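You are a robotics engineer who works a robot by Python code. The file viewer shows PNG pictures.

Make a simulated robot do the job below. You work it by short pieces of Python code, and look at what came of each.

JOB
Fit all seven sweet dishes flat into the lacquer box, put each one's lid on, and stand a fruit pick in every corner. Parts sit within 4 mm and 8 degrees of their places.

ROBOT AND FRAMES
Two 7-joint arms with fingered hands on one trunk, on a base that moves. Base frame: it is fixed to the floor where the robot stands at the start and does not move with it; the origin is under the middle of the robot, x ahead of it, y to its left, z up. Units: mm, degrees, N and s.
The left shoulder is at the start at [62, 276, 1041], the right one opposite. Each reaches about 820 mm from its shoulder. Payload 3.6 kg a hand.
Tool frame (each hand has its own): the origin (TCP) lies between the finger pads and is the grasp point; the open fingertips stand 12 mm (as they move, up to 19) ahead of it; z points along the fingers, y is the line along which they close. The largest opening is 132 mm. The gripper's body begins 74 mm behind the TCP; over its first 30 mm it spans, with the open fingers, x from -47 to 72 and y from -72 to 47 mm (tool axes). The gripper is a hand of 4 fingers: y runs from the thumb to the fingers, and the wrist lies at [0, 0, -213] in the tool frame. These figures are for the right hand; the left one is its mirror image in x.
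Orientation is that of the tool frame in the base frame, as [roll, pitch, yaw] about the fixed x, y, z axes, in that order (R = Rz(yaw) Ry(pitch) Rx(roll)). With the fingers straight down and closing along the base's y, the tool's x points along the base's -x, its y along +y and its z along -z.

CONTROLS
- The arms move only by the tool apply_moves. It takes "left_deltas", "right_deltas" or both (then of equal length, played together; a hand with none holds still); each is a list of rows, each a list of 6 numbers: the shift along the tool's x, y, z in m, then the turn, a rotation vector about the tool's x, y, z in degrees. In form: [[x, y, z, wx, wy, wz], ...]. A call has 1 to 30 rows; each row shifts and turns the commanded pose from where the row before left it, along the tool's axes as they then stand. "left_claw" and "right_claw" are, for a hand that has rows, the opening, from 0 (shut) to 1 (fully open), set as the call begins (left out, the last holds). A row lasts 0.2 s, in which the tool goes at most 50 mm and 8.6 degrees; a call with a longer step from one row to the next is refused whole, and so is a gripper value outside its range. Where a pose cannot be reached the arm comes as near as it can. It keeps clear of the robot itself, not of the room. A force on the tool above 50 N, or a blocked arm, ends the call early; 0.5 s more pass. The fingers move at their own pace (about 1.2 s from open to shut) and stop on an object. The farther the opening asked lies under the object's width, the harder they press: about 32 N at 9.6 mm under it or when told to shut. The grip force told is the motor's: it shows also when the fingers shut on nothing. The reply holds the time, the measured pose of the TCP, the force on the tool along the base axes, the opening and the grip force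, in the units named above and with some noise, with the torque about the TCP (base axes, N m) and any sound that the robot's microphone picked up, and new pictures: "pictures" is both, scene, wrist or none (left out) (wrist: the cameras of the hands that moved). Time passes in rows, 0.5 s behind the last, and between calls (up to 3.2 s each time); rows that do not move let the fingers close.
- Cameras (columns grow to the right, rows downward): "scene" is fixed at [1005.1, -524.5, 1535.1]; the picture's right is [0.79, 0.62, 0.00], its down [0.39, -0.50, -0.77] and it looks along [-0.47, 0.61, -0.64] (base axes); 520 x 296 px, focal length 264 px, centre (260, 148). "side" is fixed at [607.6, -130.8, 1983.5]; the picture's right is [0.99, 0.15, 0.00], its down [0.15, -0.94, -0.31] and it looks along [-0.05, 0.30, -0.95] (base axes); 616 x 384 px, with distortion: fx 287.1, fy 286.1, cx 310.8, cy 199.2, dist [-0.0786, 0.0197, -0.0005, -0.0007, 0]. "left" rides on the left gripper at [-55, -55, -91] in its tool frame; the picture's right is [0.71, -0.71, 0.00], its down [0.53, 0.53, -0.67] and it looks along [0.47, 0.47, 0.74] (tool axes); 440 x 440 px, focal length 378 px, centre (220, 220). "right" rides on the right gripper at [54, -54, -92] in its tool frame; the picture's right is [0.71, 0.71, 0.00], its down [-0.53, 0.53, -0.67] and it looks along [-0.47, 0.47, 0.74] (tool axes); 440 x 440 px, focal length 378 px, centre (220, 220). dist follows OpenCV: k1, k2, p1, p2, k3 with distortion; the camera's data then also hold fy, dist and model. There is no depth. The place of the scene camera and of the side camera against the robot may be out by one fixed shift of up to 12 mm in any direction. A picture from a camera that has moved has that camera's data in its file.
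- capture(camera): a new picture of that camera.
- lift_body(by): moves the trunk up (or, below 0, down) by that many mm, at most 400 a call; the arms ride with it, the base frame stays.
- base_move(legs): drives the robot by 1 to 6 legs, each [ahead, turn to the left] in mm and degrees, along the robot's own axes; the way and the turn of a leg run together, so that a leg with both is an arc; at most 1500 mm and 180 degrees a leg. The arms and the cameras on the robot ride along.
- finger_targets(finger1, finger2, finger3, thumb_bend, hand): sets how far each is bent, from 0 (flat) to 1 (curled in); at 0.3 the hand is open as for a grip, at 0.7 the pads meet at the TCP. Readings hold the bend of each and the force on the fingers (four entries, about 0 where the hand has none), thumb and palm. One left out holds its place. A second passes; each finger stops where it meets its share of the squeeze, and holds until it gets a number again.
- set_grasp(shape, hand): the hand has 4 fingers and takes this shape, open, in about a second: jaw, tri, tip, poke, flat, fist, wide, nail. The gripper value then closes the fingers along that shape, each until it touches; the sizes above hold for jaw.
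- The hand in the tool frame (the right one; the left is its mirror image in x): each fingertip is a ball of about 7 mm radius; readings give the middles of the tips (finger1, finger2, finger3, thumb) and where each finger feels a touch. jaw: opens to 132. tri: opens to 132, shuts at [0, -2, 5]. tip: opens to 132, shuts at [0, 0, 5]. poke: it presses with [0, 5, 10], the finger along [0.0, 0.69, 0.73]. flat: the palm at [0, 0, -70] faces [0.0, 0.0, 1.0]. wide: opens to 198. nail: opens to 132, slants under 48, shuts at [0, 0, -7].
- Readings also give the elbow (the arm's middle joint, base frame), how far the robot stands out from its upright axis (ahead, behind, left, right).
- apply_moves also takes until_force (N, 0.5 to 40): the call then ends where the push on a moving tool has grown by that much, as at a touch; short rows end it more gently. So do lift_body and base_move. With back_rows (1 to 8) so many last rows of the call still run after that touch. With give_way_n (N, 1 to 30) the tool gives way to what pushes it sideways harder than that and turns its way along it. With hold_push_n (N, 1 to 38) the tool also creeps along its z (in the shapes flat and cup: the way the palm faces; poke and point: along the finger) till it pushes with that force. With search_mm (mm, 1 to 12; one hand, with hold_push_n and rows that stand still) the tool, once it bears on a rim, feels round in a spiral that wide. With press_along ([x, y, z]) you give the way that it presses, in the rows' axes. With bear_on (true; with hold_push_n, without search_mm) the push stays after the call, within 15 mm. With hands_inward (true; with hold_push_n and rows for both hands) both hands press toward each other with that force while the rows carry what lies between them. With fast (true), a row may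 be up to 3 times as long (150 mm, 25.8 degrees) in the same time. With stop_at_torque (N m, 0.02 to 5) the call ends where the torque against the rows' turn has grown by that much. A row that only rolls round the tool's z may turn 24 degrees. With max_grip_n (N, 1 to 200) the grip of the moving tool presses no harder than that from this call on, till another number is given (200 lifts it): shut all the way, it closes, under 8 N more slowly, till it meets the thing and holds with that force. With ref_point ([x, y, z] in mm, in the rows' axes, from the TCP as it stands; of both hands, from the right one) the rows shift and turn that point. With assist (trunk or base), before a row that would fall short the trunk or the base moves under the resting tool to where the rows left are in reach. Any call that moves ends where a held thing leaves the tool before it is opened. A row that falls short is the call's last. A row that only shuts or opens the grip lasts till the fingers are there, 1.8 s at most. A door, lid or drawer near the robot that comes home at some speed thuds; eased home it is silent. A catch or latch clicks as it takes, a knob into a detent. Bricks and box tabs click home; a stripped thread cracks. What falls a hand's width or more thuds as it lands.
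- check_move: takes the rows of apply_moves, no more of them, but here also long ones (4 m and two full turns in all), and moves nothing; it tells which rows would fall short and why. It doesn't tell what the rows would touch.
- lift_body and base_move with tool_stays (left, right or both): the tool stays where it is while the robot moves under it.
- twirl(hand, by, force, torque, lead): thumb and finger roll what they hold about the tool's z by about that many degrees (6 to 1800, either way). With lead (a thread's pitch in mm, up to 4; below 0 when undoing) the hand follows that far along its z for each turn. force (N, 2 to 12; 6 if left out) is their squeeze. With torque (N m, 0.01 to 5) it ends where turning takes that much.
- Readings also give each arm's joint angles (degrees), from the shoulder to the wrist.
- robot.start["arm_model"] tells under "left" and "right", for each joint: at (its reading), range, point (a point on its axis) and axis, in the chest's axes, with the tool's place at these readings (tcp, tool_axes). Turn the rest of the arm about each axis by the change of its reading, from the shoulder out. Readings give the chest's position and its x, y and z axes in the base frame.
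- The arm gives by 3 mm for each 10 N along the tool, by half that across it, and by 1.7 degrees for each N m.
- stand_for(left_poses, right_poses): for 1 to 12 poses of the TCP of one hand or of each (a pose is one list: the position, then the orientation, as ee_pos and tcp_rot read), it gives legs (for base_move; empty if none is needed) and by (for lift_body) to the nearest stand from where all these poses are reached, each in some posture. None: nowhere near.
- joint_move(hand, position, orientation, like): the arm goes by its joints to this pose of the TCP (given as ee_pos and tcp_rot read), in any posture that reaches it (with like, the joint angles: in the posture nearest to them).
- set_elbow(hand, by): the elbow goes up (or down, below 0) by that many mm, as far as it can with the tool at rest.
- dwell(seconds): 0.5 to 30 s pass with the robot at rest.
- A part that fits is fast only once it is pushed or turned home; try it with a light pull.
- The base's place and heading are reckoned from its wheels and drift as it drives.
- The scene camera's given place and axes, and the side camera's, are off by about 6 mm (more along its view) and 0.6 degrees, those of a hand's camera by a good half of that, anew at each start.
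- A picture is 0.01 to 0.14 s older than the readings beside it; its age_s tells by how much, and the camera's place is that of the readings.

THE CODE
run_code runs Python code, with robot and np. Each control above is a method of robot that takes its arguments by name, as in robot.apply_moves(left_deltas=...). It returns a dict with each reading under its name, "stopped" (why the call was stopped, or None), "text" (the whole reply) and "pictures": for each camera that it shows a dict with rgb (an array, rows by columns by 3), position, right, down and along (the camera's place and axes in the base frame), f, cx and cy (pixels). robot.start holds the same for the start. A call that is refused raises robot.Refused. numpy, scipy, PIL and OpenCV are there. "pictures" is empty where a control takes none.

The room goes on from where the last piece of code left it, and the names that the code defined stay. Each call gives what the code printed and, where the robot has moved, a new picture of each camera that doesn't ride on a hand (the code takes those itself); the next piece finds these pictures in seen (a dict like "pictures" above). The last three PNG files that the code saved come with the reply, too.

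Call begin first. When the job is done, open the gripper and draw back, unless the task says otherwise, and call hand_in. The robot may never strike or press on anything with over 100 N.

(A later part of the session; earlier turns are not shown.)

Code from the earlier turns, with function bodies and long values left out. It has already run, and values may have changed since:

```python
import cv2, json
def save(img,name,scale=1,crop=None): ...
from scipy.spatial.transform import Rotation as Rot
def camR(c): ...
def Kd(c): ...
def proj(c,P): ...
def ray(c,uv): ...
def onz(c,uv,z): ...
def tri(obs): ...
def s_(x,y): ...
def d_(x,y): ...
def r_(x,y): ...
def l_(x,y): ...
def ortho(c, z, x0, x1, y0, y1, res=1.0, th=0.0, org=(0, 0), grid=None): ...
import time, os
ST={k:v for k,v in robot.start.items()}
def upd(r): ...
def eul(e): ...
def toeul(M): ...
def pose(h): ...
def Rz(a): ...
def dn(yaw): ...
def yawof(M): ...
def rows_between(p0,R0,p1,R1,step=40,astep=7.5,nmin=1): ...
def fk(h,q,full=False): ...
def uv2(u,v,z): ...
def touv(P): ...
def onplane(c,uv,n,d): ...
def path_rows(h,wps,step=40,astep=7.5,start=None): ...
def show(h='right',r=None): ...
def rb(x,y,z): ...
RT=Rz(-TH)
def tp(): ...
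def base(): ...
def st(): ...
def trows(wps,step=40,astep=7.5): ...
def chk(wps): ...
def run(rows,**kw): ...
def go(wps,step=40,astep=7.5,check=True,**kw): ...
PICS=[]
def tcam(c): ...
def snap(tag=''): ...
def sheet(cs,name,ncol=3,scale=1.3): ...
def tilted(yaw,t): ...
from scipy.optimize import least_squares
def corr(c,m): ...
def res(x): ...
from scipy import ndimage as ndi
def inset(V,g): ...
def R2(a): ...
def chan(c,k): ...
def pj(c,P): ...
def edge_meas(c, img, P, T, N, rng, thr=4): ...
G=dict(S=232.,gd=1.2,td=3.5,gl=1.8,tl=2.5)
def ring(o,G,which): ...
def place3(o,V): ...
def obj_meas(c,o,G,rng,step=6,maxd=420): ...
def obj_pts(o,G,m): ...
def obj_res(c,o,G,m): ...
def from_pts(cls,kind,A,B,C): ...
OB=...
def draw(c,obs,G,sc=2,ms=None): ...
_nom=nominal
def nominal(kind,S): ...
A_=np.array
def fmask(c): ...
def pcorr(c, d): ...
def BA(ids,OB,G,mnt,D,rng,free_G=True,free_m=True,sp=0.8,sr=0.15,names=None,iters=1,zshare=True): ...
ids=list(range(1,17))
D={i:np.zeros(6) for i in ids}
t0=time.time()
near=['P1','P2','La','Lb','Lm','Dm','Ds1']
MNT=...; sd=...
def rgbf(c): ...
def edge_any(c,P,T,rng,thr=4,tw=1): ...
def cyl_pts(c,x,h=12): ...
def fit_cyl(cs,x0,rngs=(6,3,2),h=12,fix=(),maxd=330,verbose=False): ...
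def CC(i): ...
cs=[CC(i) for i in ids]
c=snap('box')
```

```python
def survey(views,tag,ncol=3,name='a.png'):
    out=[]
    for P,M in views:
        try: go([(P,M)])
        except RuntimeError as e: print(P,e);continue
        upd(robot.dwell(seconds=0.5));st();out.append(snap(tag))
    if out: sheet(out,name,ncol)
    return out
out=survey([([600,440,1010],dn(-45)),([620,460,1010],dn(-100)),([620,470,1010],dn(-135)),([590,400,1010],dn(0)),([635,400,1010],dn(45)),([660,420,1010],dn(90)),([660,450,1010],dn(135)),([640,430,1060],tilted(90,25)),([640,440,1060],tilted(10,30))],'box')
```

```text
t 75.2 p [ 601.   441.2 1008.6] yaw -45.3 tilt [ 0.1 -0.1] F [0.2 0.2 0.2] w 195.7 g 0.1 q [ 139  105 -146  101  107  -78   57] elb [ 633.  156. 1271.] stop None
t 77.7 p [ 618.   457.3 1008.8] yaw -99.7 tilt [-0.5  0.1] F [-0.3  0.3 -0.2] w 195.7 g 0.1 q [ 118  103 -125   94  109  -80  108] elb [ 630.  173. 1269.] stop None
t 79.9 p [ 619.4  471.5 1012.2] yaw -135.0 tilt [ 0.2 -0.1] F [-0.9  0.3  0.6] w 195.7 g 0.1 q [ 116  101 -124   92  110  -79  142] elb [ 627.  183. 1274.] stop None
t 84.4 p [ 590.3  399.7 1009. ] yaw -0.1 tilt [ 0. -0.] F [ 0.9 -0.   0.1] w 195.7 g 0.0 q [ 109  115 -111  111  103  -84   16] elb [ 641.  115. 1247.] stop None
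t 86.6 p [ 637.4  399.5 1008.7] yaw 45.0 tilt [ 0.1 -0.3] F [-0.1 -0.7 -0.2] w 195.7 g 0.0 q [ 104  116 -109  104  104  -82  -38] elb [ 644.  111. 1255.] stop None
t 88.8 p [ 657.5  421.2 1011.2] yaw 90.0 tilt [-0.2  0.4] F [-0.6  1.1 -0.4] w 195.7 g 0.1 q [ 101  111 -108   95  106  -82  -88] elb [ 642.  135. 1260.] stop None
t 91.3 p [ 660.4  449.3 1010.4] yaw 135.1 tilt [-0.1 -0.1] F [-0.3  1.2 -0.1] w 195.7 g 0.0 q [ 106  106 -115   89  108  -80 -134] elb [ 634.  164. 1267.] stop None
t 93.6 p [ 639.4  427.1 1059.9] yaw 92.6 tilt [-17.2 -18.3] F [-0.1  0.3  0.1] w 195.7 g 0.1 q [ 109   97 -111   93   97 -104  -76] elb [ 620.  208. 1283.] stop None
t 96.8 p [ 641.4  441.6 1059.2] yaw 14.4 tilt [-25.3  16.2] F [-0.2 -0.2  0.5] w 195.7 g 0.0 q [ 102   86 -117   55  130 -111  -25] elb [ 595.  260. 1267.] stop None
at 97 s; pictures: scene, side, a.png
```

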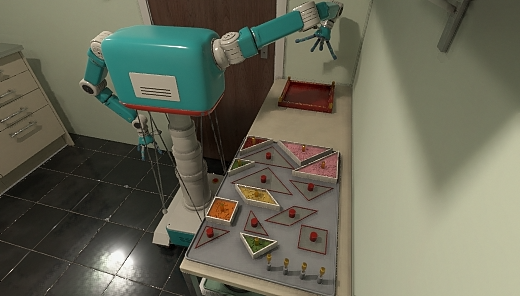

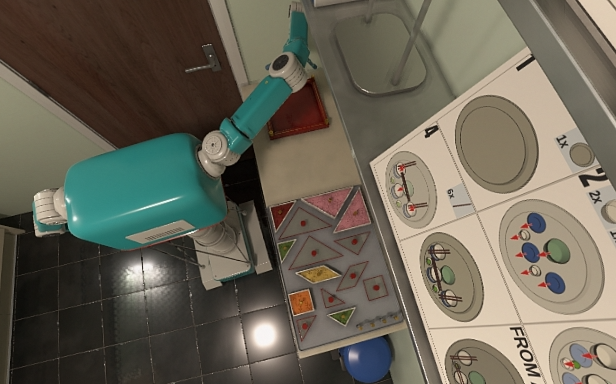

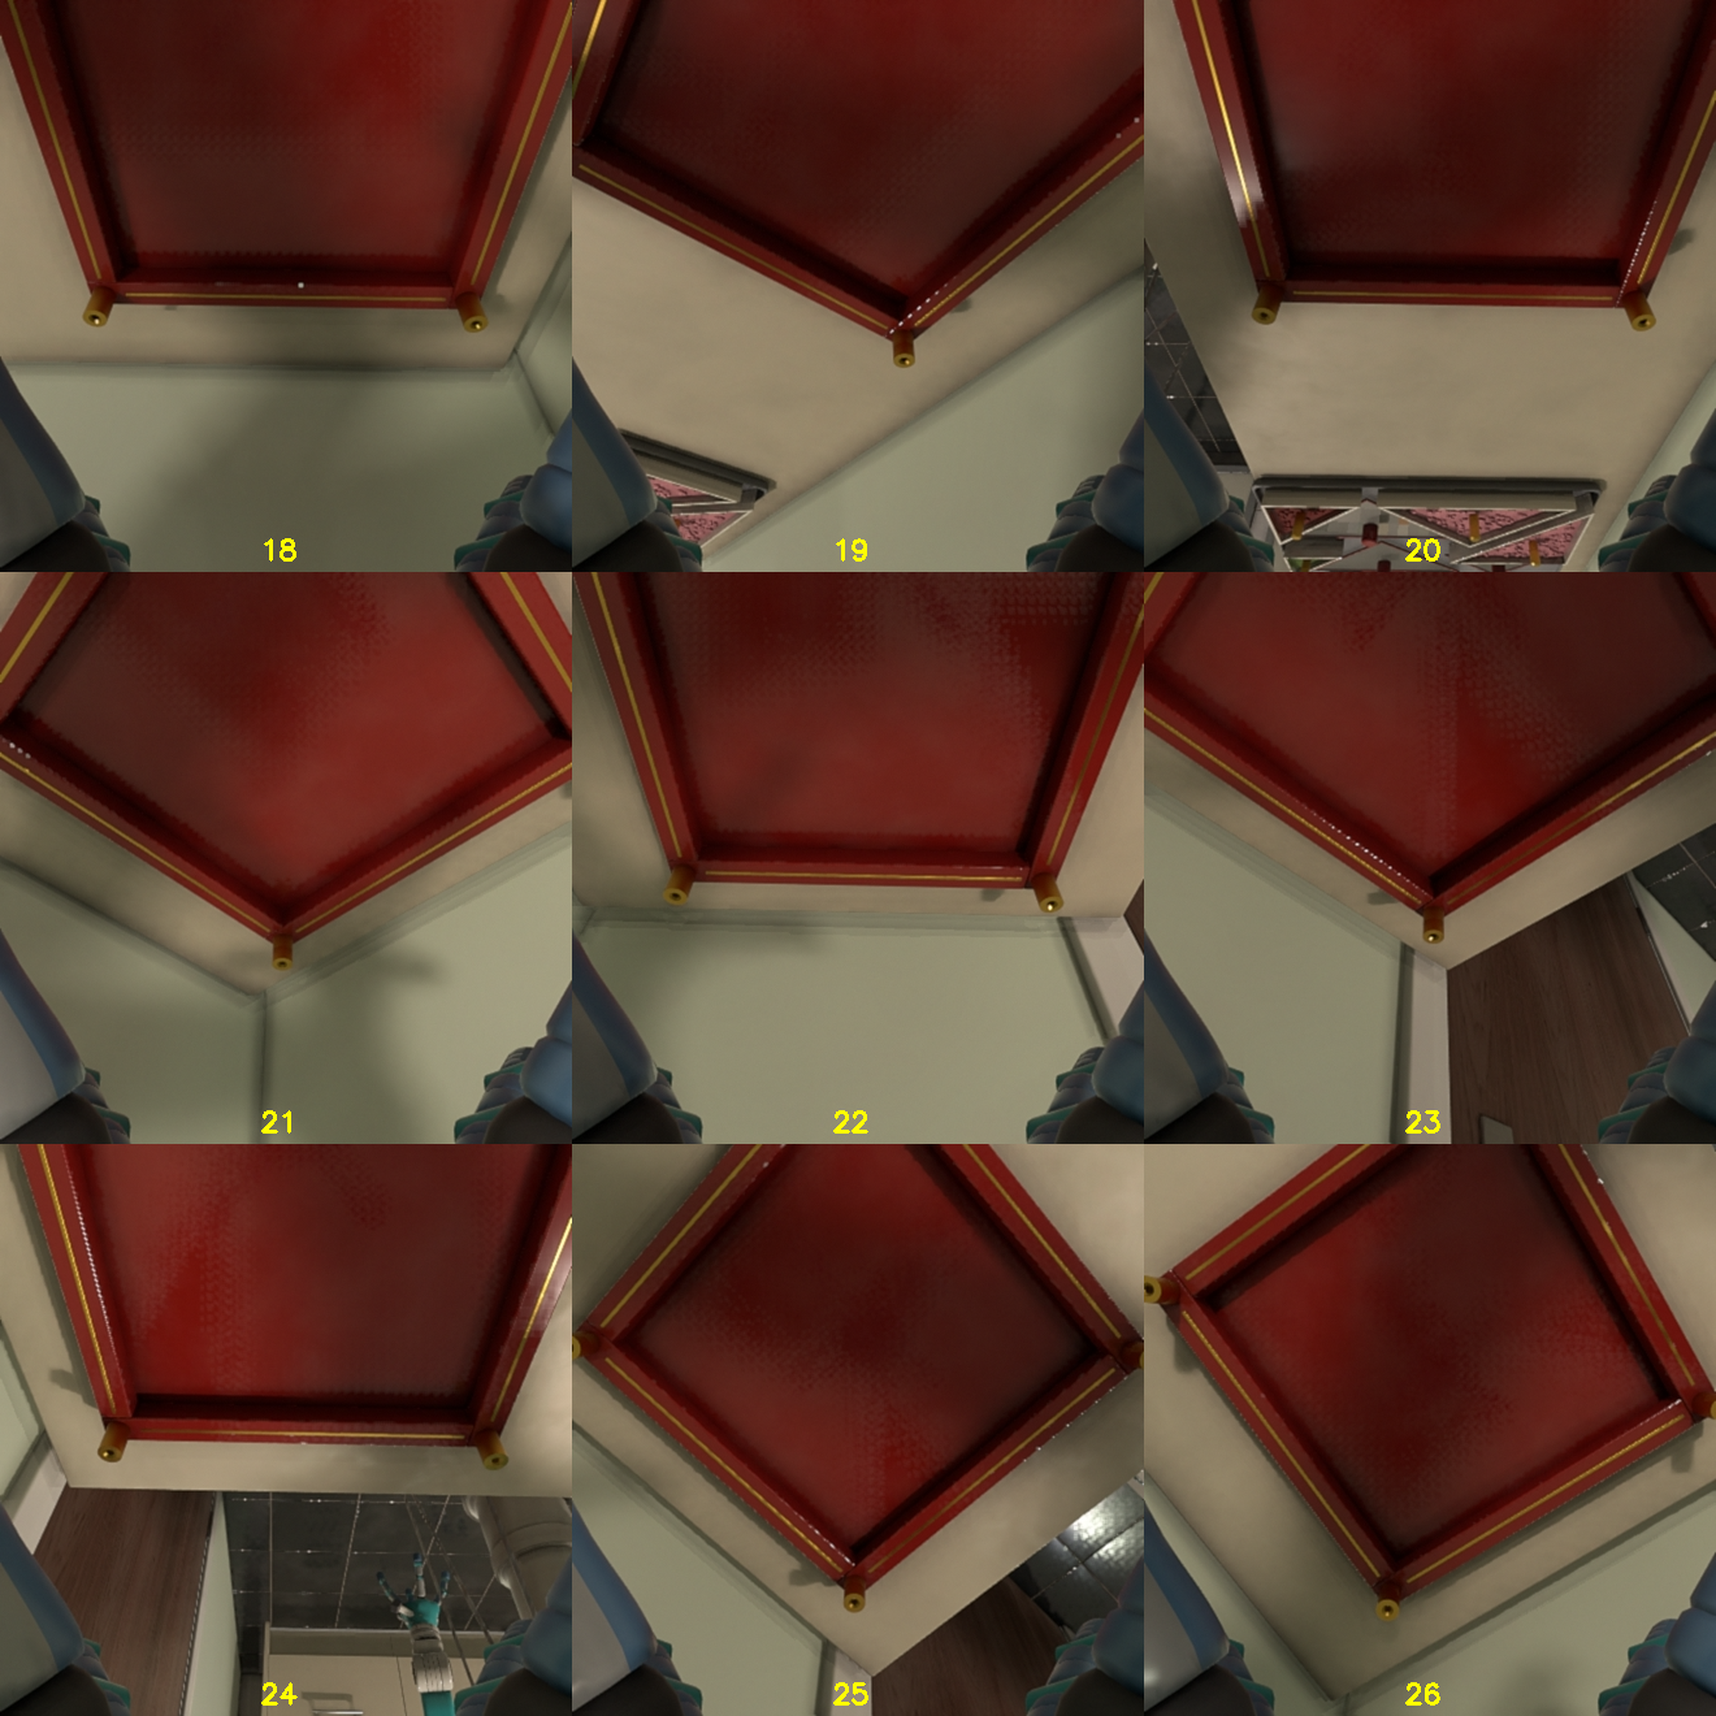

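```python
for i in range(len(PICS)): D.setdefault(i,np.zeros(6))
def sh_(x,y): return ((x%572+.5)/1.3-.5,(y%572+.5)/1.3-.5)
SK={'fr':[(18,95,319),(19,904,359),(20,1643,322)],'fl':[(18,475,323),(21,282,963),(22,675,895),(26,1387,1610)],'nl':[(22,1051,904),(23,1433,935),(24,111,1452),(25,854,1602)],'nr':[(20,1263,315),(24,496,1460)]}
SP={k:tri([(CC(i),sh_(x,y)) for i,x,y in v]) for k,v in SK.items()}
for k in SP: print(k,SP[k][0].round(1),SP[k][1])
cen=np.mean([SP[k][0] for k in SP],0);d=SP['fr'][0]+SP['fl'][0]-SP['nr'][0]-SP['nl'][0]
OB['box']=dict(cls='box',kind='B',x=cen[0],y=cen[1],z=cen[2]-20,th=np.degrees(np.arctan2(d[1],d[0])));print(OB['box'],np.linalg.norm(d)/2)
G.update(bo=np.linalg.norm(d)/2+18,bg=np.linalg.norm(d)/2)
_ring=ring;_obj_meas=obj_meas
def ring(o,G,w):
    if o['cls']=='box': return nominal('B',G['bg'] if w else G['bo'])
    return _ring(o,G,w)
def ridge_meas(c,img,P,T,rng,thr=6):
    q=pj(c,P);t=pj(c,P+T)-q;t/=np.linalg.norm(t,axis=1,keepdims=True)+1e-9;n=np.c_[-t[:,1],t[:,0]]
    s=np.arange(-rng-6,rng+6.01,.25);prof=0
    for k in(-2,-1,0,1,2):
        xy=q[:,None,:]+n[:,None,:]*s[None,:,None]+t[:,None,:]*k
        prof=prof+ndi.map_coordinates(img,[xy[...,1],xy[...,0]],order=1,mode='nearest')/5
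    g=(ndi.gaussian_filter1d(prof,5.,axis=1,mode='nearest')-ndi.gaussian_filter1d(prof,9.,axis=1,mode='nearest'))[:,24:-24]*3;s=s[24:-24]
    j=np.argmax(g,1);i=np.arange(len(j));ok=(j>0)&(j<len(s)-1);j=np.clip(j,1,len(s)-2)
    a,b,d=g[i,j-1],g[i,j],g[i,j+1];off=s[j]+.25*np.clip(.5*(a-d)/(a-2*b+d-1e-9),-1,1)
    ok&=(b>thr)&(q.min(1)>6)&(q.max(1)<433)&((P-c['position'])@c['along']>30)
    qq=np.clip((q+n*off[:,None]).round().astype(int),0,439);col=c['rgb'][qq[:,1],qq[:,0]].astype(float)
    ok&=(col[:,2]<.72*col[:,1])&(col[:,0]>col[:,1])
    if 'mask' in c: ok&=~c['mask'][qq[:,1],qq[:,0]]
    return q+n*off[:,None],n,ok,b
def pack(out):
    if not out: return None
    return dict(w=np.concatenate([np.full(len(a[2]),a[0]) for a in out]),k=np.concatenate([np.full(len(a[2]),a[1]) for a in out]),f=np.concatenate([a[2] for a in out]),q=np.vstack([a[3] for a in out]),n=np.vstack([a[4] for a in out]))
def obj_meas(c,o,G,rng,step=6,maxd=420):
    if o['cls']!='box': return _obj_meas(c,o,G,rng,step,maxd)
    out=[];img=chan(c,'G')
    for w in(0,1):
        V=place3(o,ring(o,G,w))
        for k in range(4):
            E=V[(k+1)%4]-V[k];L=np.linalg.norm(E);E/=L;Nout=np.array([E[1],-E[0],0]);f=np.linspace(28/L,1-28/L,int(L/step))
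            P=V[k]+f[:,None]*E*L
            if w==0:
                if (c['position']-V[k])@Nout>0: continue
                q,nn,ok,b=edge_meas(c,img,P,E[None],-Nout[None],rng,thr=8)
            else: q,nn,ok,b=ridge_meas(c,img,P,E[None],rng)
            ok&=np.linalg.norm(P-c['position'],axis=1)<maxd
            if ok.sum()>=2: out.append((w,k,f[ok],q[ok],nn[ok]))
    return pack(out)
bids=list(range(17,27))
for i in bids: chan(PICS[i],'G')
G0=dict(G)
for rng in(10,5,2): _,sd=BA(bids,OB,G,MNT,D,rng,names=['box'],free_m=False)
print(OB['box'])
for i in bids: print(i,D[i].round(2))
save(np.hstack([draw(CC(i),[OB['box']],G) for i in(18,25)]),'a.png')
```

```text
fr [756.2 311.6 871.3] [array([ 0.4, -0.4]), array([-0.5,  0.3]), array([0.5, 0. ])]
fl [765.1 563.7 866.1] [array([ 0.4, -0.1]), array([-0. ,  0.3]), array([-0.3, -0.1]), array([ 0. , -0.5])]
nl [511.  566.8 869.5] [array([0.7, 0.7]), array([ 0. , -0.5]), array([-0.7,  0.2]), array([ 0.2, -0.8])]
nr [504.  313.3 867.8] [array([ 0.2, -0.4]), array([0.3, 0.4])]
{'cls': 'box', 'kind': 'B', 'x': np.float64(634.0582571507184), 'y': np.float64(438.8465169700689), 'z': np.float64(848.6899578415516), 'th': np.float64(-0.5509883318413178)} 253.16090300085733
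rng 10 n 1853 med 0.103 inl 0.92 mnt [-0.82 -3.24  5.66  0.   -0.47 -0.32] {'S': 231.44, 'gd': 0.6, 'td': 3.2, 'gl': 1.05, 'tl': 2.42, 'bo': 272.14, 'bg': 252.69}
rng 5 n 2013 med 0.106 inl 0.99 mnt [-0.82 -3.24  5.66  0.   -0.47 -0.32] {'S': 231.44, 'gd': 0.6, 'td': 3.2, 'gl': 1.05, 'tl': 2.42, 'bo': 272.14, 'bg': 252.8}
rng 2 n 2018 med 0.105 inl 0.99 mnt [-0.82 -3.24  5.66  0.   -0.47 -0.32] {'S': 231.44, 'gd': 0.6, 'td': 3.2, 'gl': 1.05, 'tl': 2.42, 'bo': 272.17, 'bg': 252.83}
{'cls': 'box', 'kind': 'B', 'x': np.float64(634.0526307204478), 'y': np.float64(437.876931204257), 'z': np.float64(846.2646570762768), 'th': np.float64(-1.0755377355663707)}
17 [ 0.45  0.61  0.16  0.06 -0.14  0.09]
18 [-0.06 -0.18  0.47 -0.04 -0.05 -0.01]
19 [-0.44  0.16 -0.03 -0.09  0.02  0.03]
20 [ 0.47  0.08 -0.11 -0.08 -0.06  0.01]
21 [-0.09  0.08  0.35  0.11 -0.05  0.01]
22 [-0.38 -0.23  0.48  0.1   0.08  0.04]
23 [ 0.31 -0.49 -0.55 -0.06  0.06 -0.02]
24 [ 0.24 -0.02  0.06 -0.07  0.04  0.08]
25 [-0.11 -0.07 -1.21 -0.08  0.1  -0.02]
26 [-0.4   0.04  0.38 -0.03  0.11 -0.12]
at 97 s; pictures: a.png
```

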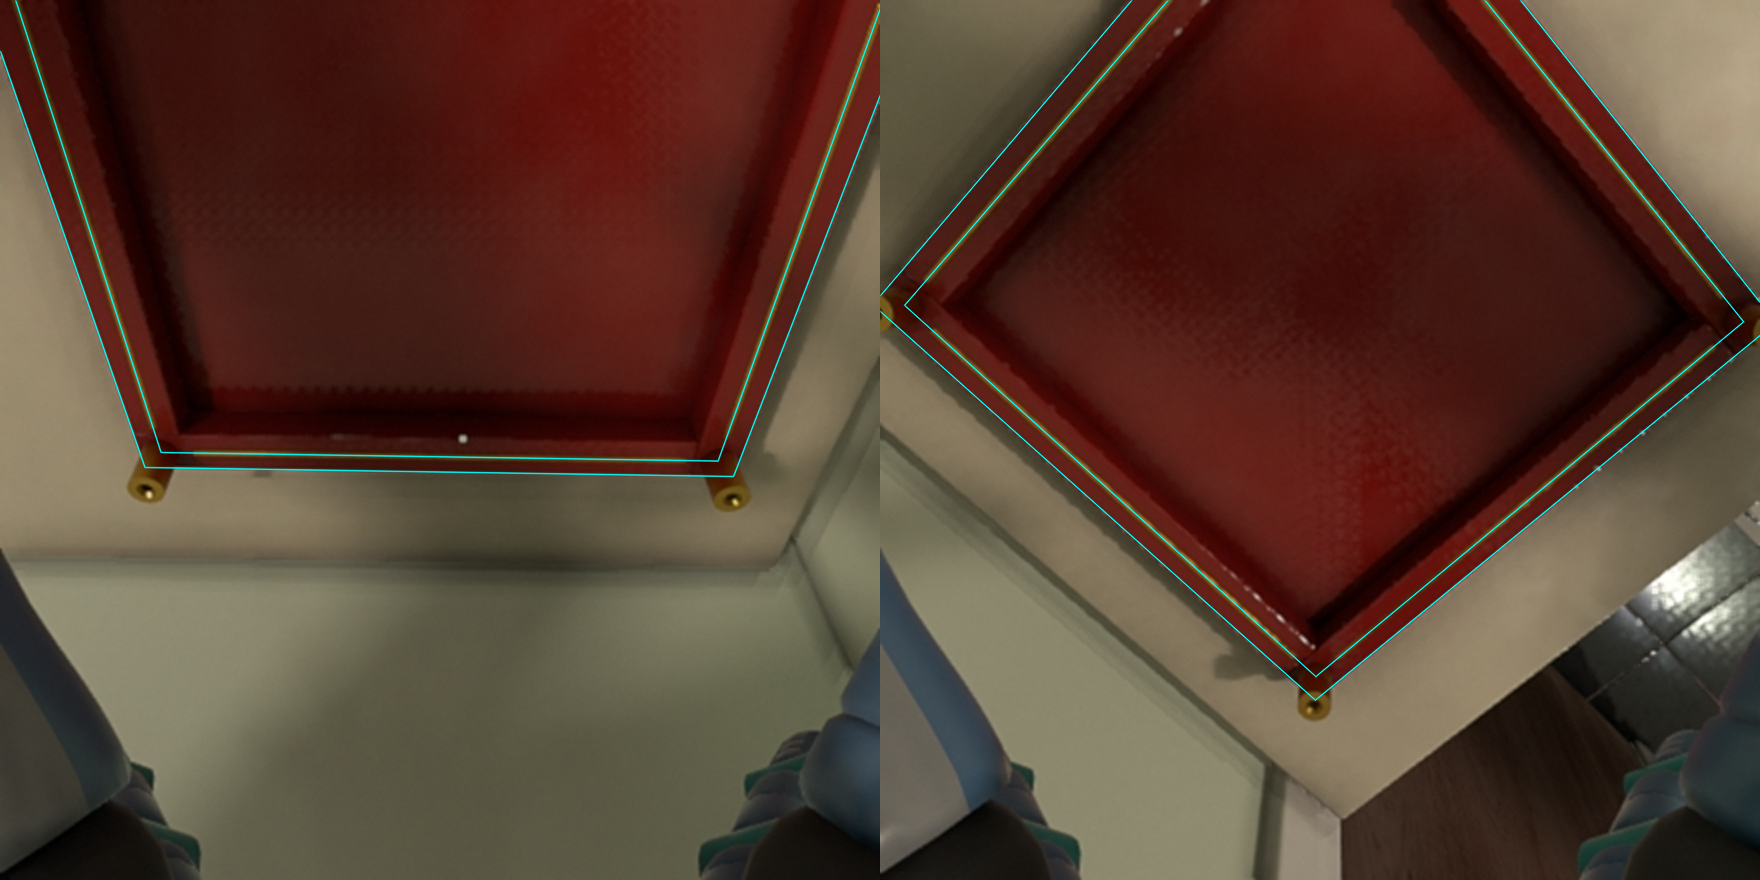

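```python
b=OB['box']
import importlib.util;print(importlib.util.find_spec('matplotlib'))
ds=np.arange(95,145,.1);rows_=[];lab=[]
for i in bids:
    c=CC(i)
    for k in range(4):
        Rk=Rz(b['th']+90*k);ts=np.linspace(-95,95,96)
        P=np.stack(np.meshgrid(ds,ts),-1).reshape(-1,2);P=np.c_[P,np.zeros(len(P))]@Rk.T+[b['x'],b['y'],b['z']]
        q=pj(c,P).reshape(len(ts),len(ds),2);ok=(q.min((1,2))>2)&(q.max((1,2))<437)
        if ok.sum()<15: continue
        pr=np.stack([ndi.map_coordinates(c['rgb'][...,ch].astype(float),[q[ok,:,1],q[ok,:,0]],order=1) for ch in range(3)],-1)
        pr=np.median(pr,0);cp=Rk.T@(c['position']-[b['x'],b['y'],b['z']])
        s=np.tile(np.clip(pr*1.8,0,255).astype(np.uint8)[None],(24,1,1));s=cv2.resize(s,None,fx=3,fy=1)
        cv2.putText(s,'%d/%d d%.0f h%.0f'%(i,k,cp[0],cp[2]),(1330,17),0,.5,(0,0,255),1);rows_.append(s)
im=np.vstack([np.zeros((30,1500,3),np.uint8)]+rows_)
for d in range(96,145,1):
    x=int((d-95)*30);cv2.line(im,(x,20),(x,30),(255,255,255),1)
    if d%2==0: cv2.putText(im,str(d),(x-12,15),0,.4,(255,255,255),1)
save(im,'a.png')
cs=[CC(i) for i in bids]
for k in SP:
    x,e,n=fit_cyl(cs,[*SP[k][0],7],h=10,maxd=400);print(k,x.round(2),(R2(-b['th'])@(x[:2]-[b['x'],b['y']])).round(2),round(x[2]-b['z'],2),e,n)
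save(np.hstack([PICS[0]['rgb'][50:130,355:435],PICS[18]['rgb'][200:280,325:405],PICS[24]['rgb'][190:270,45:125]]),'b.png',7)
```

```text
None
fr [757.76 309.51 870.52   7.65] [ 126.1  -126.02] 24.26 0.08399015969834898 5
fl [762.55 561.55 870.58   7.62] [126.15 126.06] 24.32 0.13713338218810833 4
nl [510.58 566.54 870.49   7.71] [-125.86  126.32] 24.23 0.0614887062369577 4
nr [505.8  314.69 870.89   7.63] [-125.92 -125.57] 24.63 0.08325960713425098 2
at 97 s; pictures: a.png, b.png
```

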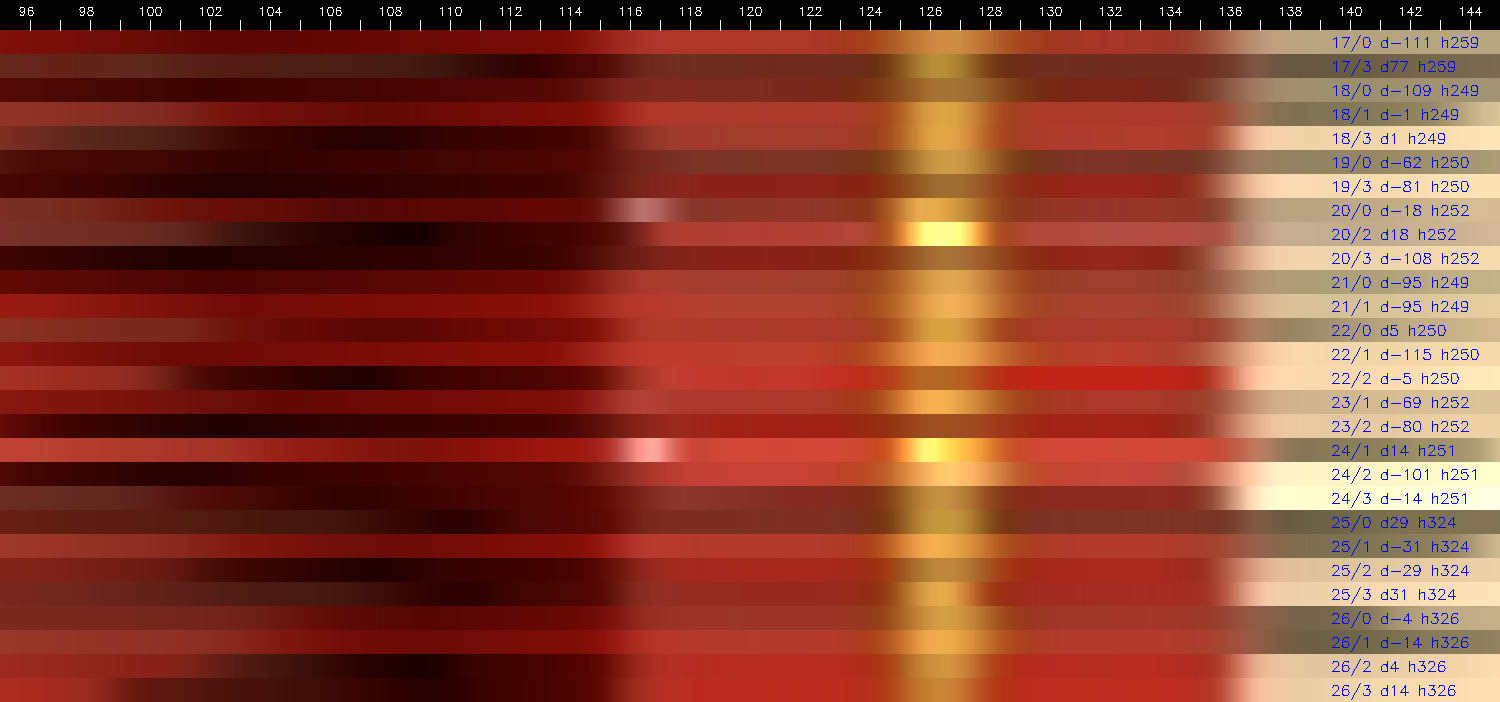

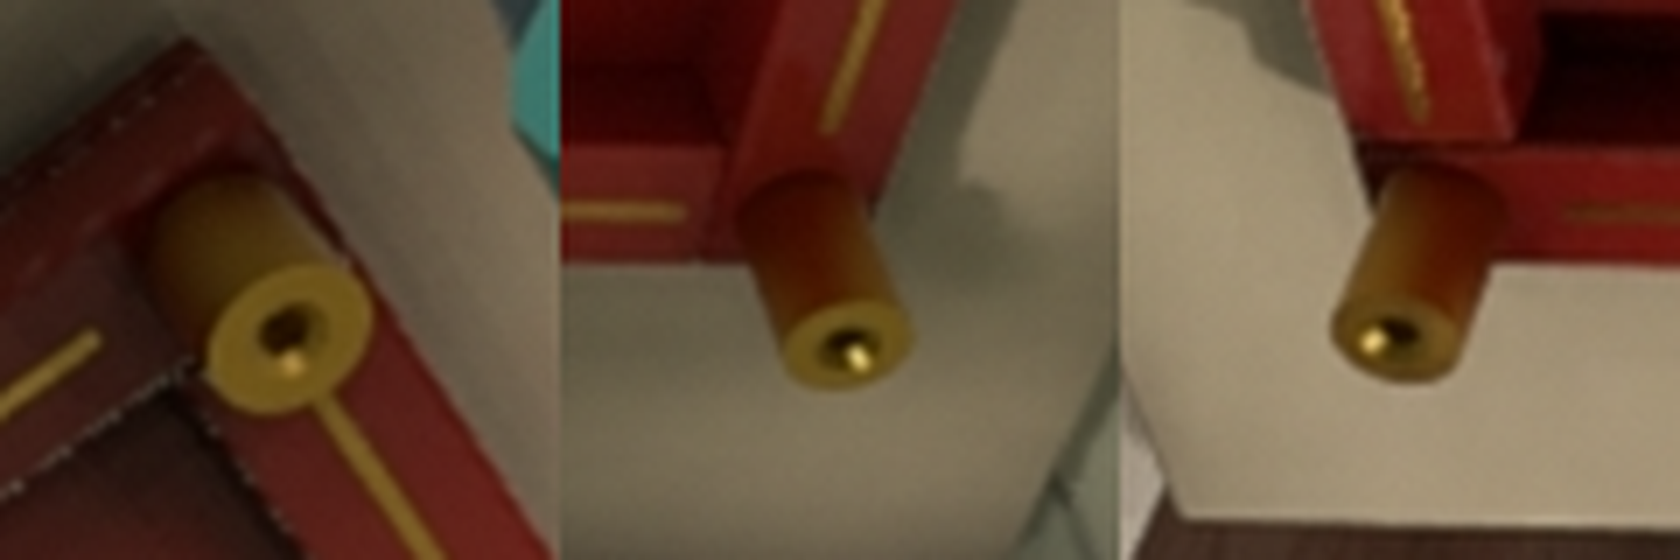

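```python
go([([620,430,1000],dn(0))]);st()
upd(robot.set_grasp(shape='jaw',hand='right'))
Z6=[0.]*6
def grip(w,n=2,**kw):
    r=upd(robot.apply_moves(right_deltas=[Z6]*n,right_claw=float(np.clip(w/132,0,1)),**kw));return r
out=[]
for w in(45,30,12):
    grip(w,4,max_grip_n=20);print(w,ST['right_grip_width'],ST['right_fingertips'],ST['right_bend']);out.append(snap('fingers'))
sheet(out,'a.png',3,1.3)
```

```text
t 98.1 p [ 618.2  432.5 1000.3] yaw -0.1 tilt [ 0.1 -0. ] F [ 0.9  0.1 -0.1] w 195.7 g 0.0 q [ 108  109 -115  101  105  -79   10] elb [ 640.  146. 1260.] stop None
45 46.1 [[27.6, 0.2, 5.8], [0.5, 28.3, 4.8], [-28.3, 0.2, 4.6], [0.0, -28.2, 5.3]] [0.57, 0.57, 0.57, 0.56]
30 30.7 [[20.9, 0.4, 5.2], [-0.3, 21.9, 4.6], [-21.4, 0.8, 5.1], [0.3, -22.0, 5.0]] [0.61, 0.61, 0.61, 0.61]
12 12.2 [[11.6, 0.1, 5.3], [0.4, 12.5, 5.0], [-12.3, 0.1, 4.7], [0.2, -14.1, 4.7]] [0.67, 0.67, 0.67, 0.66]
at 105 s; pictures: scene, side, a.png
```

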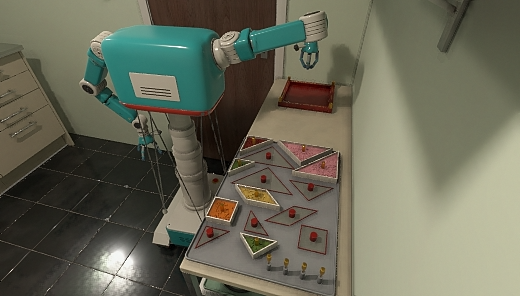

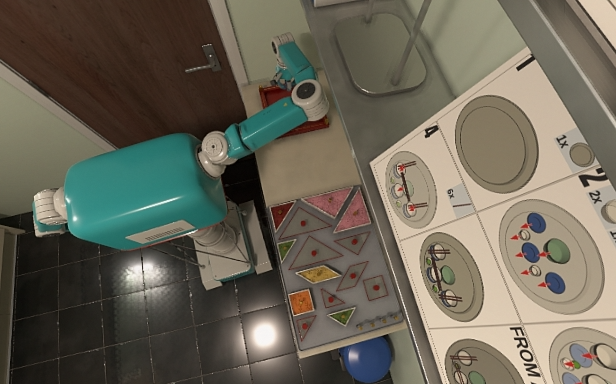

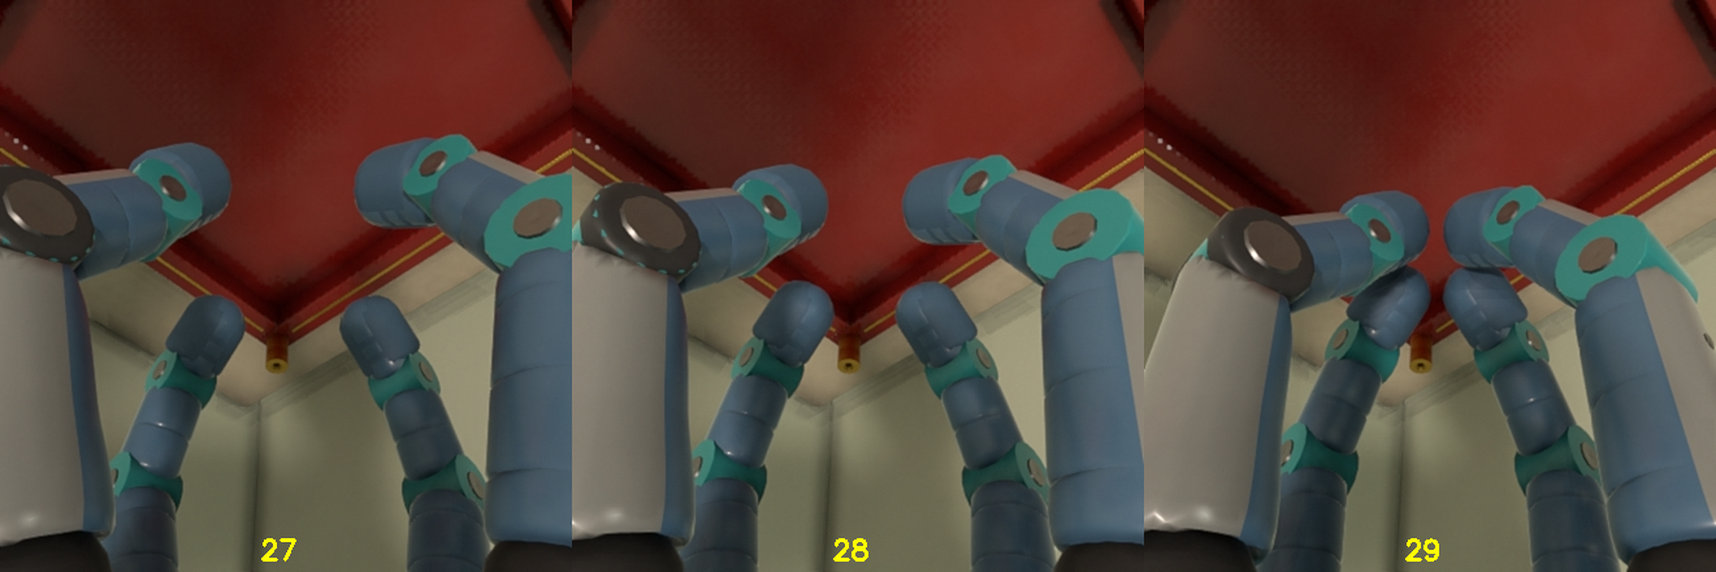

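```python
offs=np.array([c['tp'][1].T@(c['position']-c['tp'][0]) for c in PICS]);rots=Rot.from_matrix([c['tp'][1].T@camR(c).T for c in PICS])
CP0=offs.mean(0);CR0=rots.mean().as_matrix();print(CP0.round(2),offs.std(0).round(2),CR0.round(4),(rots*rots.mean().inv()).as_rotvec(degrees=True).std(0))
def mount():
    return CP0+CR0@MNT[:3],CR0@Rot.from_rotvec(np.radians(MNT[3:6])).as_matrix()
CP,CR=mount();print(CP.round(2))
def tool_of(c):
    M=camR(c).T@CR.T;return c['position']-M@CP,M
def cam_of(c,p,M):
    e=dict(c);e['position']=p+M@CP;e['right'],e['down'],e['along']=(M@CR).T;e['cx']=e['cy']=219.5;return e
e1=[];e2=[]
for i in list(range(3,27)):
    p,M=tool_of(CC(i));pg,Mg=tool_of(corr(PICS[i],MNT));pr,Mr=PICS[i]['tp']
    e1.append(np.r_[pg-p,Rot.from_matrix(Mg@M.T).as_rotvec(degrees=True)]);e2.append(np.r_[pr-p,Rot.from_matrix(Mr@M.T).as_rotvec(degrees=True)])
e1=np.array(e1);e2=np.array(e2);print('cam-given',e1.std(0).round(2),'reading',e2.std(0).round(2),'corr',[np.corrcoef(e1[:,k],e2[:,k])[0,1].round(2) for k in range(6)])
def closed_mask(w):
    m=np.zeros((440,440),np.uint8)
    pl=[(0,235),(38,178),(62,152),(100,152),(148,152),(160,140),(205,140),(226,165),(226,245),(195,275),(175,330),(160,440),(0,440)]
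    pr=[(440,280),(400,205),(360,160),(325,148),(305,135),(240,138),(222,165),(222,245),(255,280),(275,340),(280,440),(440,440)]
    d=(w-12)/18
    for pg,sg in((pl,-1),(pr,1)):
        for dd in(0,d):
            a=np.array(pg,float)+[sg*26*dd,-24*dd];cv2.fillPoly(m,[a.astype(np.int32)],1)
    return m>0
def prep(c):
    if 'mask' not in c:
        c['mask']=fmask(c);w=np.linalg.norm(c['tips'][1]-c['tips'][3])-14
        if w<50: c['mask']|=closed_mask(max(w,12))
    for k in('white','red','G'): chan(c,k)
    rgbf(c);return c
def locate(c,objs,p0,M0,sp=1.,sr=.15,rngs=(5,2.5,1.5),excl=None,verbose=False):
    # tool pose from one picture and known still objects
    prep(c);d=np.zeros(6);sp=np.ones(3)*sp;sr=np.ones(3)*sr
    def mk(d): return cam_of(c,p0+d[:3],Rot.from_rotvec(np.radians(d[3:])).as_matrix()@M0)
    for rng in rngs:
        cc=mk(d)
        if excl is not None: cc['mask']=c['mask']|excl
        ms=[(o,obj_meas(cc,o,G,rng,step=4)) for o in objs];ms=[(obj_pts(o,G,m),m) for o,m in ms if m is not None]
        if not ms: return p0,M0,None,0,None
        P=np.vstack([a for a,m in ms]);q=np.vstack([m['q'] for a,m in ms]);n=np.vstack([m['n'] for a,m in ms])
        fs=max(.3,rng/5)
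        def f(d):
            r=((pj(mk(d),P)-q)*n).sum(1);r=np.sign(r)*fs*np.sqrt(np.log1p((r/fs)**2))
            return np.r_[r/.5,d[:3]/sp,d[3:]/sr]
        s=least_squares(f,d);d=s.x
    r=((pj(mk(d),P)-q)*n).sum(1);sd=np.sqrt(np.diag(np.linalg.inv(s.jac.T@s.jac)))
    return p0+d[:3],Rot.from_rotvec(np.radians(d[3:])).as_matrix()@M0,np.median(abs(r)),int((abs(r)<.7).sum()),sd
def tiltof(M): return Rot.from_matrix(M@dn(yawof(M)).T).as_rotvec(degrees=True)[:2]
def ps(p,M): return '%s yaw %.2f tilt %s'%(np.round(p,2),yawof(M),tiltof(M).round(2))
CUR=list(tp())
def mv(p=None,M=None,step=40,astep=7.5,nmin=1,settle=1,check=False,**kw):
    p=CUR[0] if p is None else np.array(p,float);M=CUR[1] if M is None else M
    rows=rows_between(CUR[0],CUR[1],p,M,step,astep,nmin)+[Z6]*settle
    if check:
        t=robot.check_move(right_deltas=rows_between(CUR[0],CUR[1],p,M,45,8)[:30])['text'].split('\n')[0]
        if 'every row' not in t: raise RuntimeError(t)
    r=run(rows,**kw)
    pr,Mr=tp()
    if r['stopped'] or np.linalg.norm(pr-p)>5 or Rot.from_matrix(Mr@M.T).magnitude()>np.radians(1.5):
        if not r['stopped']: print('OFF',ps(pr,Mr),'wanted',ps(p,M))
        CUR[:]=pr,Mr
    else: CUR[:]=p.copy(),M.copy()
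    return r
def look(tag=''):
    c=snap(tag);c['cur']=(CUR[0].copy(),CUR[1].copy());D[c['id']]=np.zeros(6);return prep(c)
def given(c): return tool_of(corr(c,MNT))
out=[]
for P in([560,350,960],[560,350,930],[560,350,900],[560.5,350,900],[561,350,900],[560.5,350,900],[560,350,900],[560,350.5,900],[560,350,900],[560,350,875]):
    mv(np.array(P)+[5,20,0],dn(0));c=look('test');p,M,e,n,sd=locate(c,[OB['box']],*given(c));out.append(c)
    print(CUR[0],'| vis',ps(p,M),'| given',ps(*given(c)),n,sd.round(2))
ims=[]
for c in(out[0],out[2],out[-1]):
    im=draw(cam_of(c,*given(c)),[OB['box']],G,sc=1);im[c['mask']]//=2;ims.append(im)
sheet(ims,'a.png')
```

```text
[ 54.32 -54.57 -92.61] [0.89 1.13 0.9 ] [[ 7.066e-01 -5.262e-01 -4.731e-01]
 [ 7.076e-01  5.259e-01  4.719e-01]
 [ 5.000e-04 -6.682e-01  7.440e-01]] [0.08654822 0.08093703 0.10279568]
[ 52.76 -54.18 -86.23]
cam-given [0.5  0.52 0.56 0.07 0.06 0.06] reading [0.78 0.83 0.7  0.09 0.09 0.09] corr [np.float64(0.4), np.float64(0.11), np.float64(0.01), np.float64(0.29), np.float64(0.67), np.float64(-0.05)]
[565. 370. 960.] | vis [563.   367.59 961.25] yaw 0.05 tilt [ 0.07 -0.05] | given [563.63 367.69 960.49] yaw -0.04 tilt [-0.04 -0.03] 123 [0.19 0.24 0.48 0.12 0.09 0.04]
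[565. 370. 930.] | vis [563.53 366.76 930.19] yaw 0.04 tilt [ 0.07 -0.06] | given [563.57 366.69 929.78] yaw -0.01 tilt [0.01 0.03] 111 [0.2  0.17 0.53 0.12 0.12 0.05]
[565. 370. 900.] | vis [565.08 368.68 902.42] yaw 0.29 tilt [ 0.02 -0.12] | given [564.88 368.45 902.46] yaw -0.00 tilt [-0.09  0.06] 86 [0.16 0.13 0.51 0.12 0.12 0.06]
[565.5 370.  900. ] | vis [566.09 368.83 902.58] yaw 0.28 tilt [ 0.06 -0.12] | given [565.39 369.51 902.3 ] yaw 0.00 tilt [-0.03  0.06] 86 [0.16 0.12 0.51 0.12 0.13 0.06]
[566. 370. 900.] | vis [566.33 368.48 902.01] yaw 0.30 tilt [ 0.07 -0.14] | given [565.63 369.11 901.81] yaw 0.04 tilt [-0.03  0.05] 88 [0.16 0.12 0.51 0.12 0.13 0.06]
[565.5 370.  900. ] | vis [565.35 368.51 901.34] yaw 0.31 tilt [ 0.06 -0.14] | given [565.59 367.89 900.62] yaw -0.01 tilt [-0.09  0.08] 89 [0.15 0.12 0.51 0.12 0.12 0.06]
[565. 370. 900.] | vis [564.47 367.93 900.34] yaw 0.04 tilt [ 0.12 -0.16] | given [564.42 368.01 900.31] yaw -0.08 tilt [-0.07  0.01] 86 [0.16 0.12 0.49 0.12 0.12 0.07]
[565.  370.5 900. ] | vis [564.51 368.37 900.74] yaw 0.04 tilt [ 0.15 -0.17] | given [564.42 368.51 900.66] yaw -0.08 tilt [-0.04  0.  ] 85 [0.16 0.13 0.49 0.12 0.12 0.07]
[565. 370. 900.] | vis [563.78 367.68 900.57] yaw 0.06 tilt [ 0.14 -0.03] | given [564.51 368.37 900.25] yaw 0.06 tilt [-0.02  0.12] 83 [0.17 0.12 0.51 0.12 0.12 0.07]
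[565. 370. 875.] | vis [564.31 369.36 872.8 ] yaw 0.05 tilt [ 0.27 -0.11] | given [564.71 369.31 872.67] yaw 0.10 tilt [0.03 0.06] 101 [0.08 0.06 0.34 0.11 0.1  0.06]
at 112 s; pictures: scene, side, a.png
```

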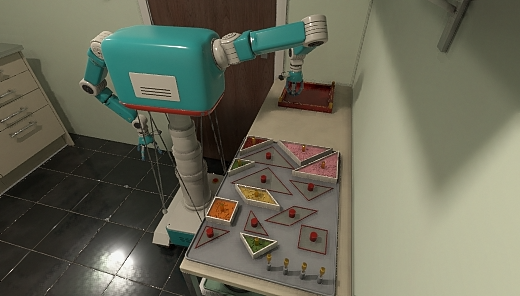

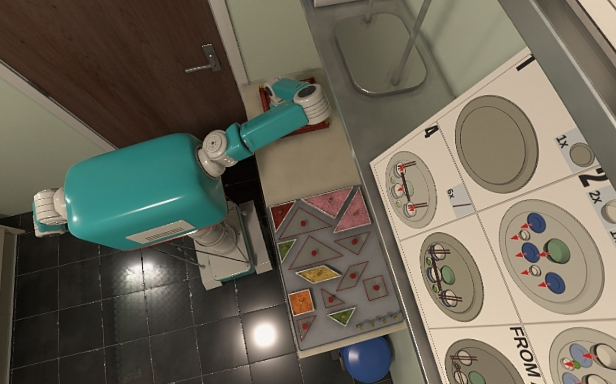

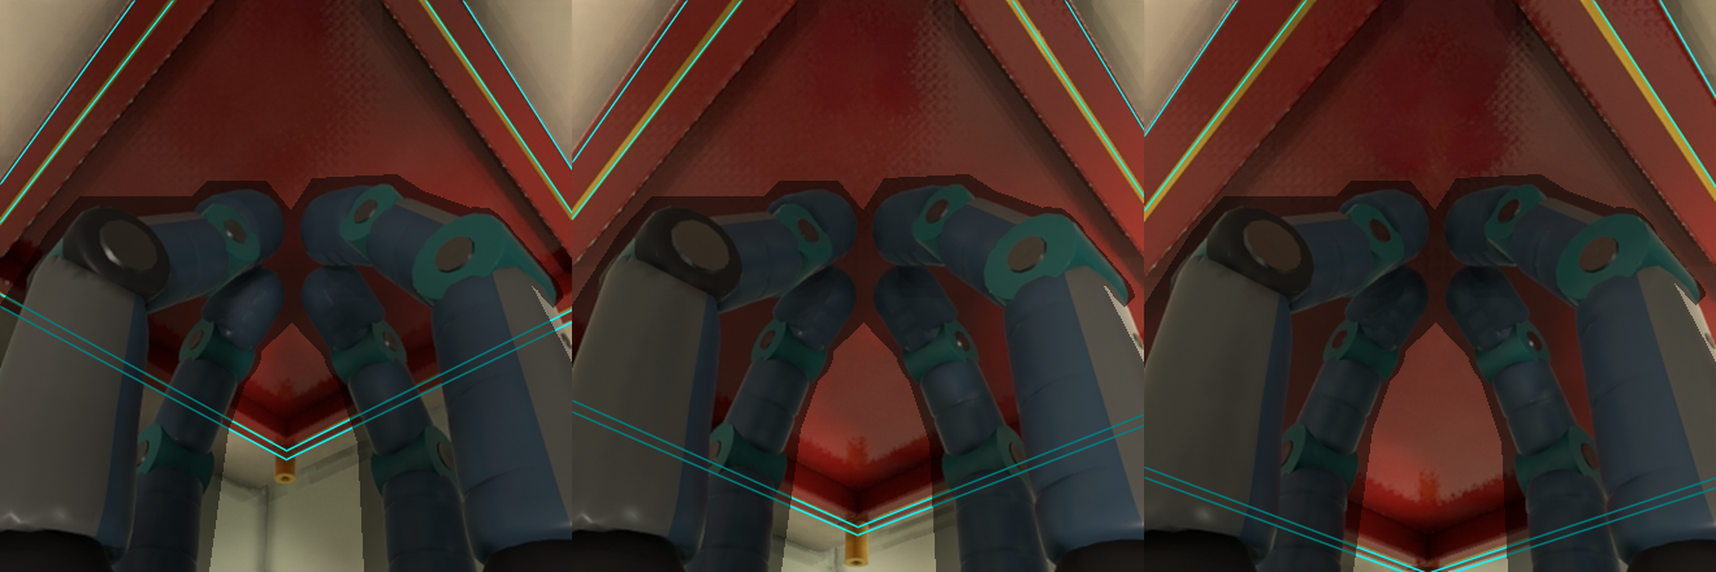

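```python
def vis(tag='test',objs=None,**kw):
    c=look(tag);p,M,e,n,sd=locate(c,objs or [OB['box']],*given(c),**kw);c['vis']=(p,M);return c,p,M,n,sd
def rep(lbl):
    c,p,M,n,sd=vis(sp=3,sr=[.1,.1,.5]);print(lbl,'t',ST['time'],'vis-cmd',(p-CUR[0]).round(2),'yaw %.2f'%(yawof(M)-yawof(CUR[1])),tiltof(M).round(2),'given-cmd',(given(c)[0]-CUR[0]).round(2),'chest z',ST['chest position'][2],np.round(ST['right_joint angles']),sd[:3].round(2))
for k in range(3): upd(robot.dwell(seconds=1));rep('dwell')
mv([565,370,890],step=5);rep('up')
for k in range(2): upd(robot.dwell(seconds=1));rep('dwell')
for z in(885,880,875,870,865):
    mv([565,370,z],step=2.5,settle=2);rep(z)
for k in range(2): upd(robot.dwell(seconds=1));rep('dwell')
```

```text
dwell t 112.6 vis-cmd [-0.66 -0.51 -1.69] yaw 0.04 [ 0.16 -0.05] given-cmd [-0.33 -0.76 -2.22] chest z 1150.1 [  94.  109. -123.  120.   91.  -56.   26.] [0.07 0.06 0.32]
dwell t 113.6 vis-cmd [-0.67 -0.51 -1.67] yaw 0.04 [ 0.16 -0.05] given-cmd [-0.33 -0.77 -2.22] chest z 1150.1 [  94.  109. -123.  120.   91.  -56.   26.] [0.07 0.06 0.32]
dwell t 114.6 vis-cmd [-0.68 -0.51 -1.71] yaw 0.05 [ 0.16 -0.05] given-cmd [-0.33 -0.77 -2.22] chest z 1150.1 [  94.  109. -123.  120.   91.  -56.   26.] [0.07 0.06 0.32]
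up t 115.4 vis-cmd [-1.35 -2.02  1.28] yaw 0.10 [0.11 0.04] given-cmd [-1.31 -3.12  0.34] chest z 1150.1 [  95.  112. -121.  121.   92.  -60.   25.] [0.1  0.11 0.41]
dwell t 116.4 vis-cmd [-1.37 -1.91  0.7 ] yaw 0.09 [0.07 0.03] given-cmd [-1.38 -3.04 -0.1 ] chest z 1150.1 [  95.  111. -121.  121.   92.  -60.   25.] [0.1  0.11 0.4 ]
dwell t 117.4 vis-cmd [-1.36 -1.87  0.58] yaw 0.03 [0.08 0.01] given-cmd [-1.38 -3.03 -0.1 ] chest z 1150.1 [  95.  111. -121.  121.   92.  -60.   25.] [0.11 0.1  0.38]
885 t 118.4 vis-cmd [-0.78 -1.62  0.66] yaw -0.00 [ 0.12 -0.09] given-cmd [-0.77 -2.72  0.14] chest z 1150.1 [  95.  111. -121.  121.   92.  -59.   25.] [0.1  0.07 0.37]
880 t 119.3 vis-cmd [-0.57 -0.96  1.01] yaw -0.00 [0.12 0.06] given-cmd [-0.96 -0.94  0.08] chest z 1150.1 [  94.  110. -121.  120.   92.  -58.   26.] [0.09 0.07 0.37]
875 t 120.2 vis-cmd [-0.3  -1.7   0.45] yaw -0.01 [ 0.   -0.07] given-cmd [-0.54 -2.96  0.63] chest z 1150.1 [  93.  110. -122.  120.   91.  -56.   26.] [0.08 0.06 0.36]
870 t 121.1 vis-cmd [-0.51 -0.94  0.69] yaw 0.09 [ 0.06 -0.05] given-cmd [-0.78 -0.21  0.6 ] chest z 1150.1 [  93.  109. -122.  120.   91.  -56.   26.] [0.07 0.05 0.32]
865 t 122.0 vis-cmd [ 0.54 -0.47  0.81] yaw 0.03 [ 0.01 -0.01] given-cmd [ 0.43 -1.45  0.78] chest z 1150.1 [  92.  108. -122.  119.   91.  -54.   26.] [0.07 0.05 0.32]
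dwell t 123.0 vis-cmd [ 0.37 -0.49  0.81] yaw 0.06 [0.01 0.  ] given-cmd [ 0.26 -1.49  0.77] chest z 1150.1 [  92.  108. -122.  119.   91.  -54.   26.] [0.07 0.05 0.33]
dwell t 124.0 vis-cmd [ 0.38 -0.49  0.8 ] yaw 0.05 [0.01 0.  ] given-cmd [ 0.26 -1.48  0.77] chest z 1150.1 [  92.  108. -122.  119.   91.  -54.   26.] [0.07 0.05 0.32]
at 124 s; pictures: scene, side
```

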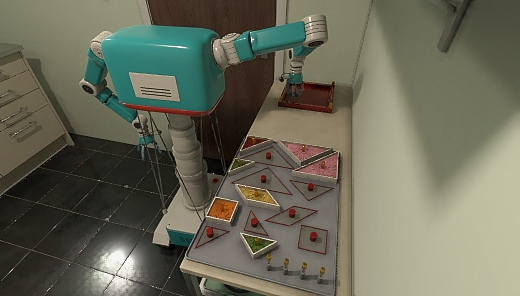

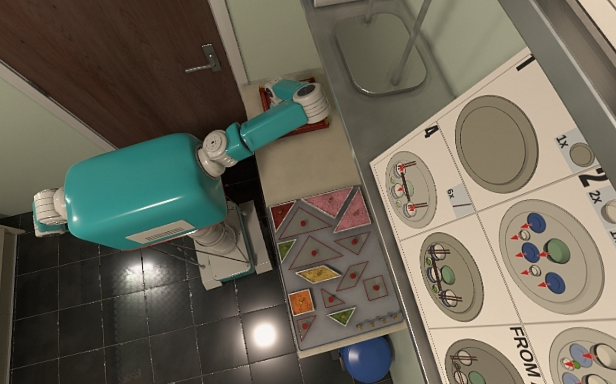

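```python
mv([575,380,850],step=5,settle=2);rep('pre')
upd(robot.dwell(seconds=1));F0=RT@ST['right_contact_force'];print(F0)
for z in np.arange(844,832,-1.):
    mv([575,380,z],step=3,settle=3);F=RT@ST['right_contact_force']-F0;c,p,M,n,sd=vis(sp=2)
    print(z,'vis',p.round(2),n,sd[2].round(2) if sd is not None else None,'given',given(c)[0].round(1),'F',F.round(2),ST['right_finger forces'],np.array(ST['right_fingertips'])[:,2])
    if F[2]>3: break
mv([575,380,900],step=10)
```

```text
pre t 125.5 vis-cmd [ 0.11 -1.12  0.51] yaw -0.05 [-0.16  0.04] given-cmd [ 0.11 -1.14  0.51] chest z 1150.1 [  90.  105. -123.  115.   92.  -51.   24.] [3.   0.38 2.98]
[ 0.82794968  0.40558517 -1.1       ]
844.0 vis [575.71 377.75 844.96] 7 1.99 given [575.7 378.2 844.9] F [-0.29  0.34  0.6 ] [0.0, 0.1, 0.1, 0.1, 0.0, 0.0] [5.3 5.  5.2 4.7]
843.0 vis [574.52 378.68 842.6 ] 5 1.98 given [574.5 377.9 842.7] F [-0.89 -0.05  1.2 ] [0.1, 0.1, 0.1, 0.1, 0.0, 0.1] [5.3 5.  5.2 4.7]
842.0 vis [576.69 378.75 841.57] 6 1.98 given [576.7 378.4 841.6] F [-0.75 -0.22  0.9 ] [0.0, 0.0, 0.1, 0.1, 0.0, 0.0] [5.3 5.  5.2 4.7]
841.0 vis [576.75 377.1  841.26] 6 1.99 given [576.7 377.  841.3] F [-1.05 -0.42  1.8 ] [0.1, 0.2, 0.4, 0.0, 0.0, 0.1] [5.3 5.  5.2 4.7]
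840.0 vis [576.74 377.19 841.19] 6 1.99 given [576.7 377.1 841.2] F [-0.89 -0.81  2.2 ] [0.0, 0.6, 1.0, 0.0, 0.2, 0.0] [5.3 5.  5.2 4.7]
839.0 vis [574.83 377.58 840.85] 7 1.99 given [574.8 376.9 840.9] F [ 1.05 -2.63  5.6 ] [0.0, 0.7, 2.5, 0.0, 1.3, 0.1] [5.3 5.  5.2 4.7]
at 134 s; pictures: scene, side
```

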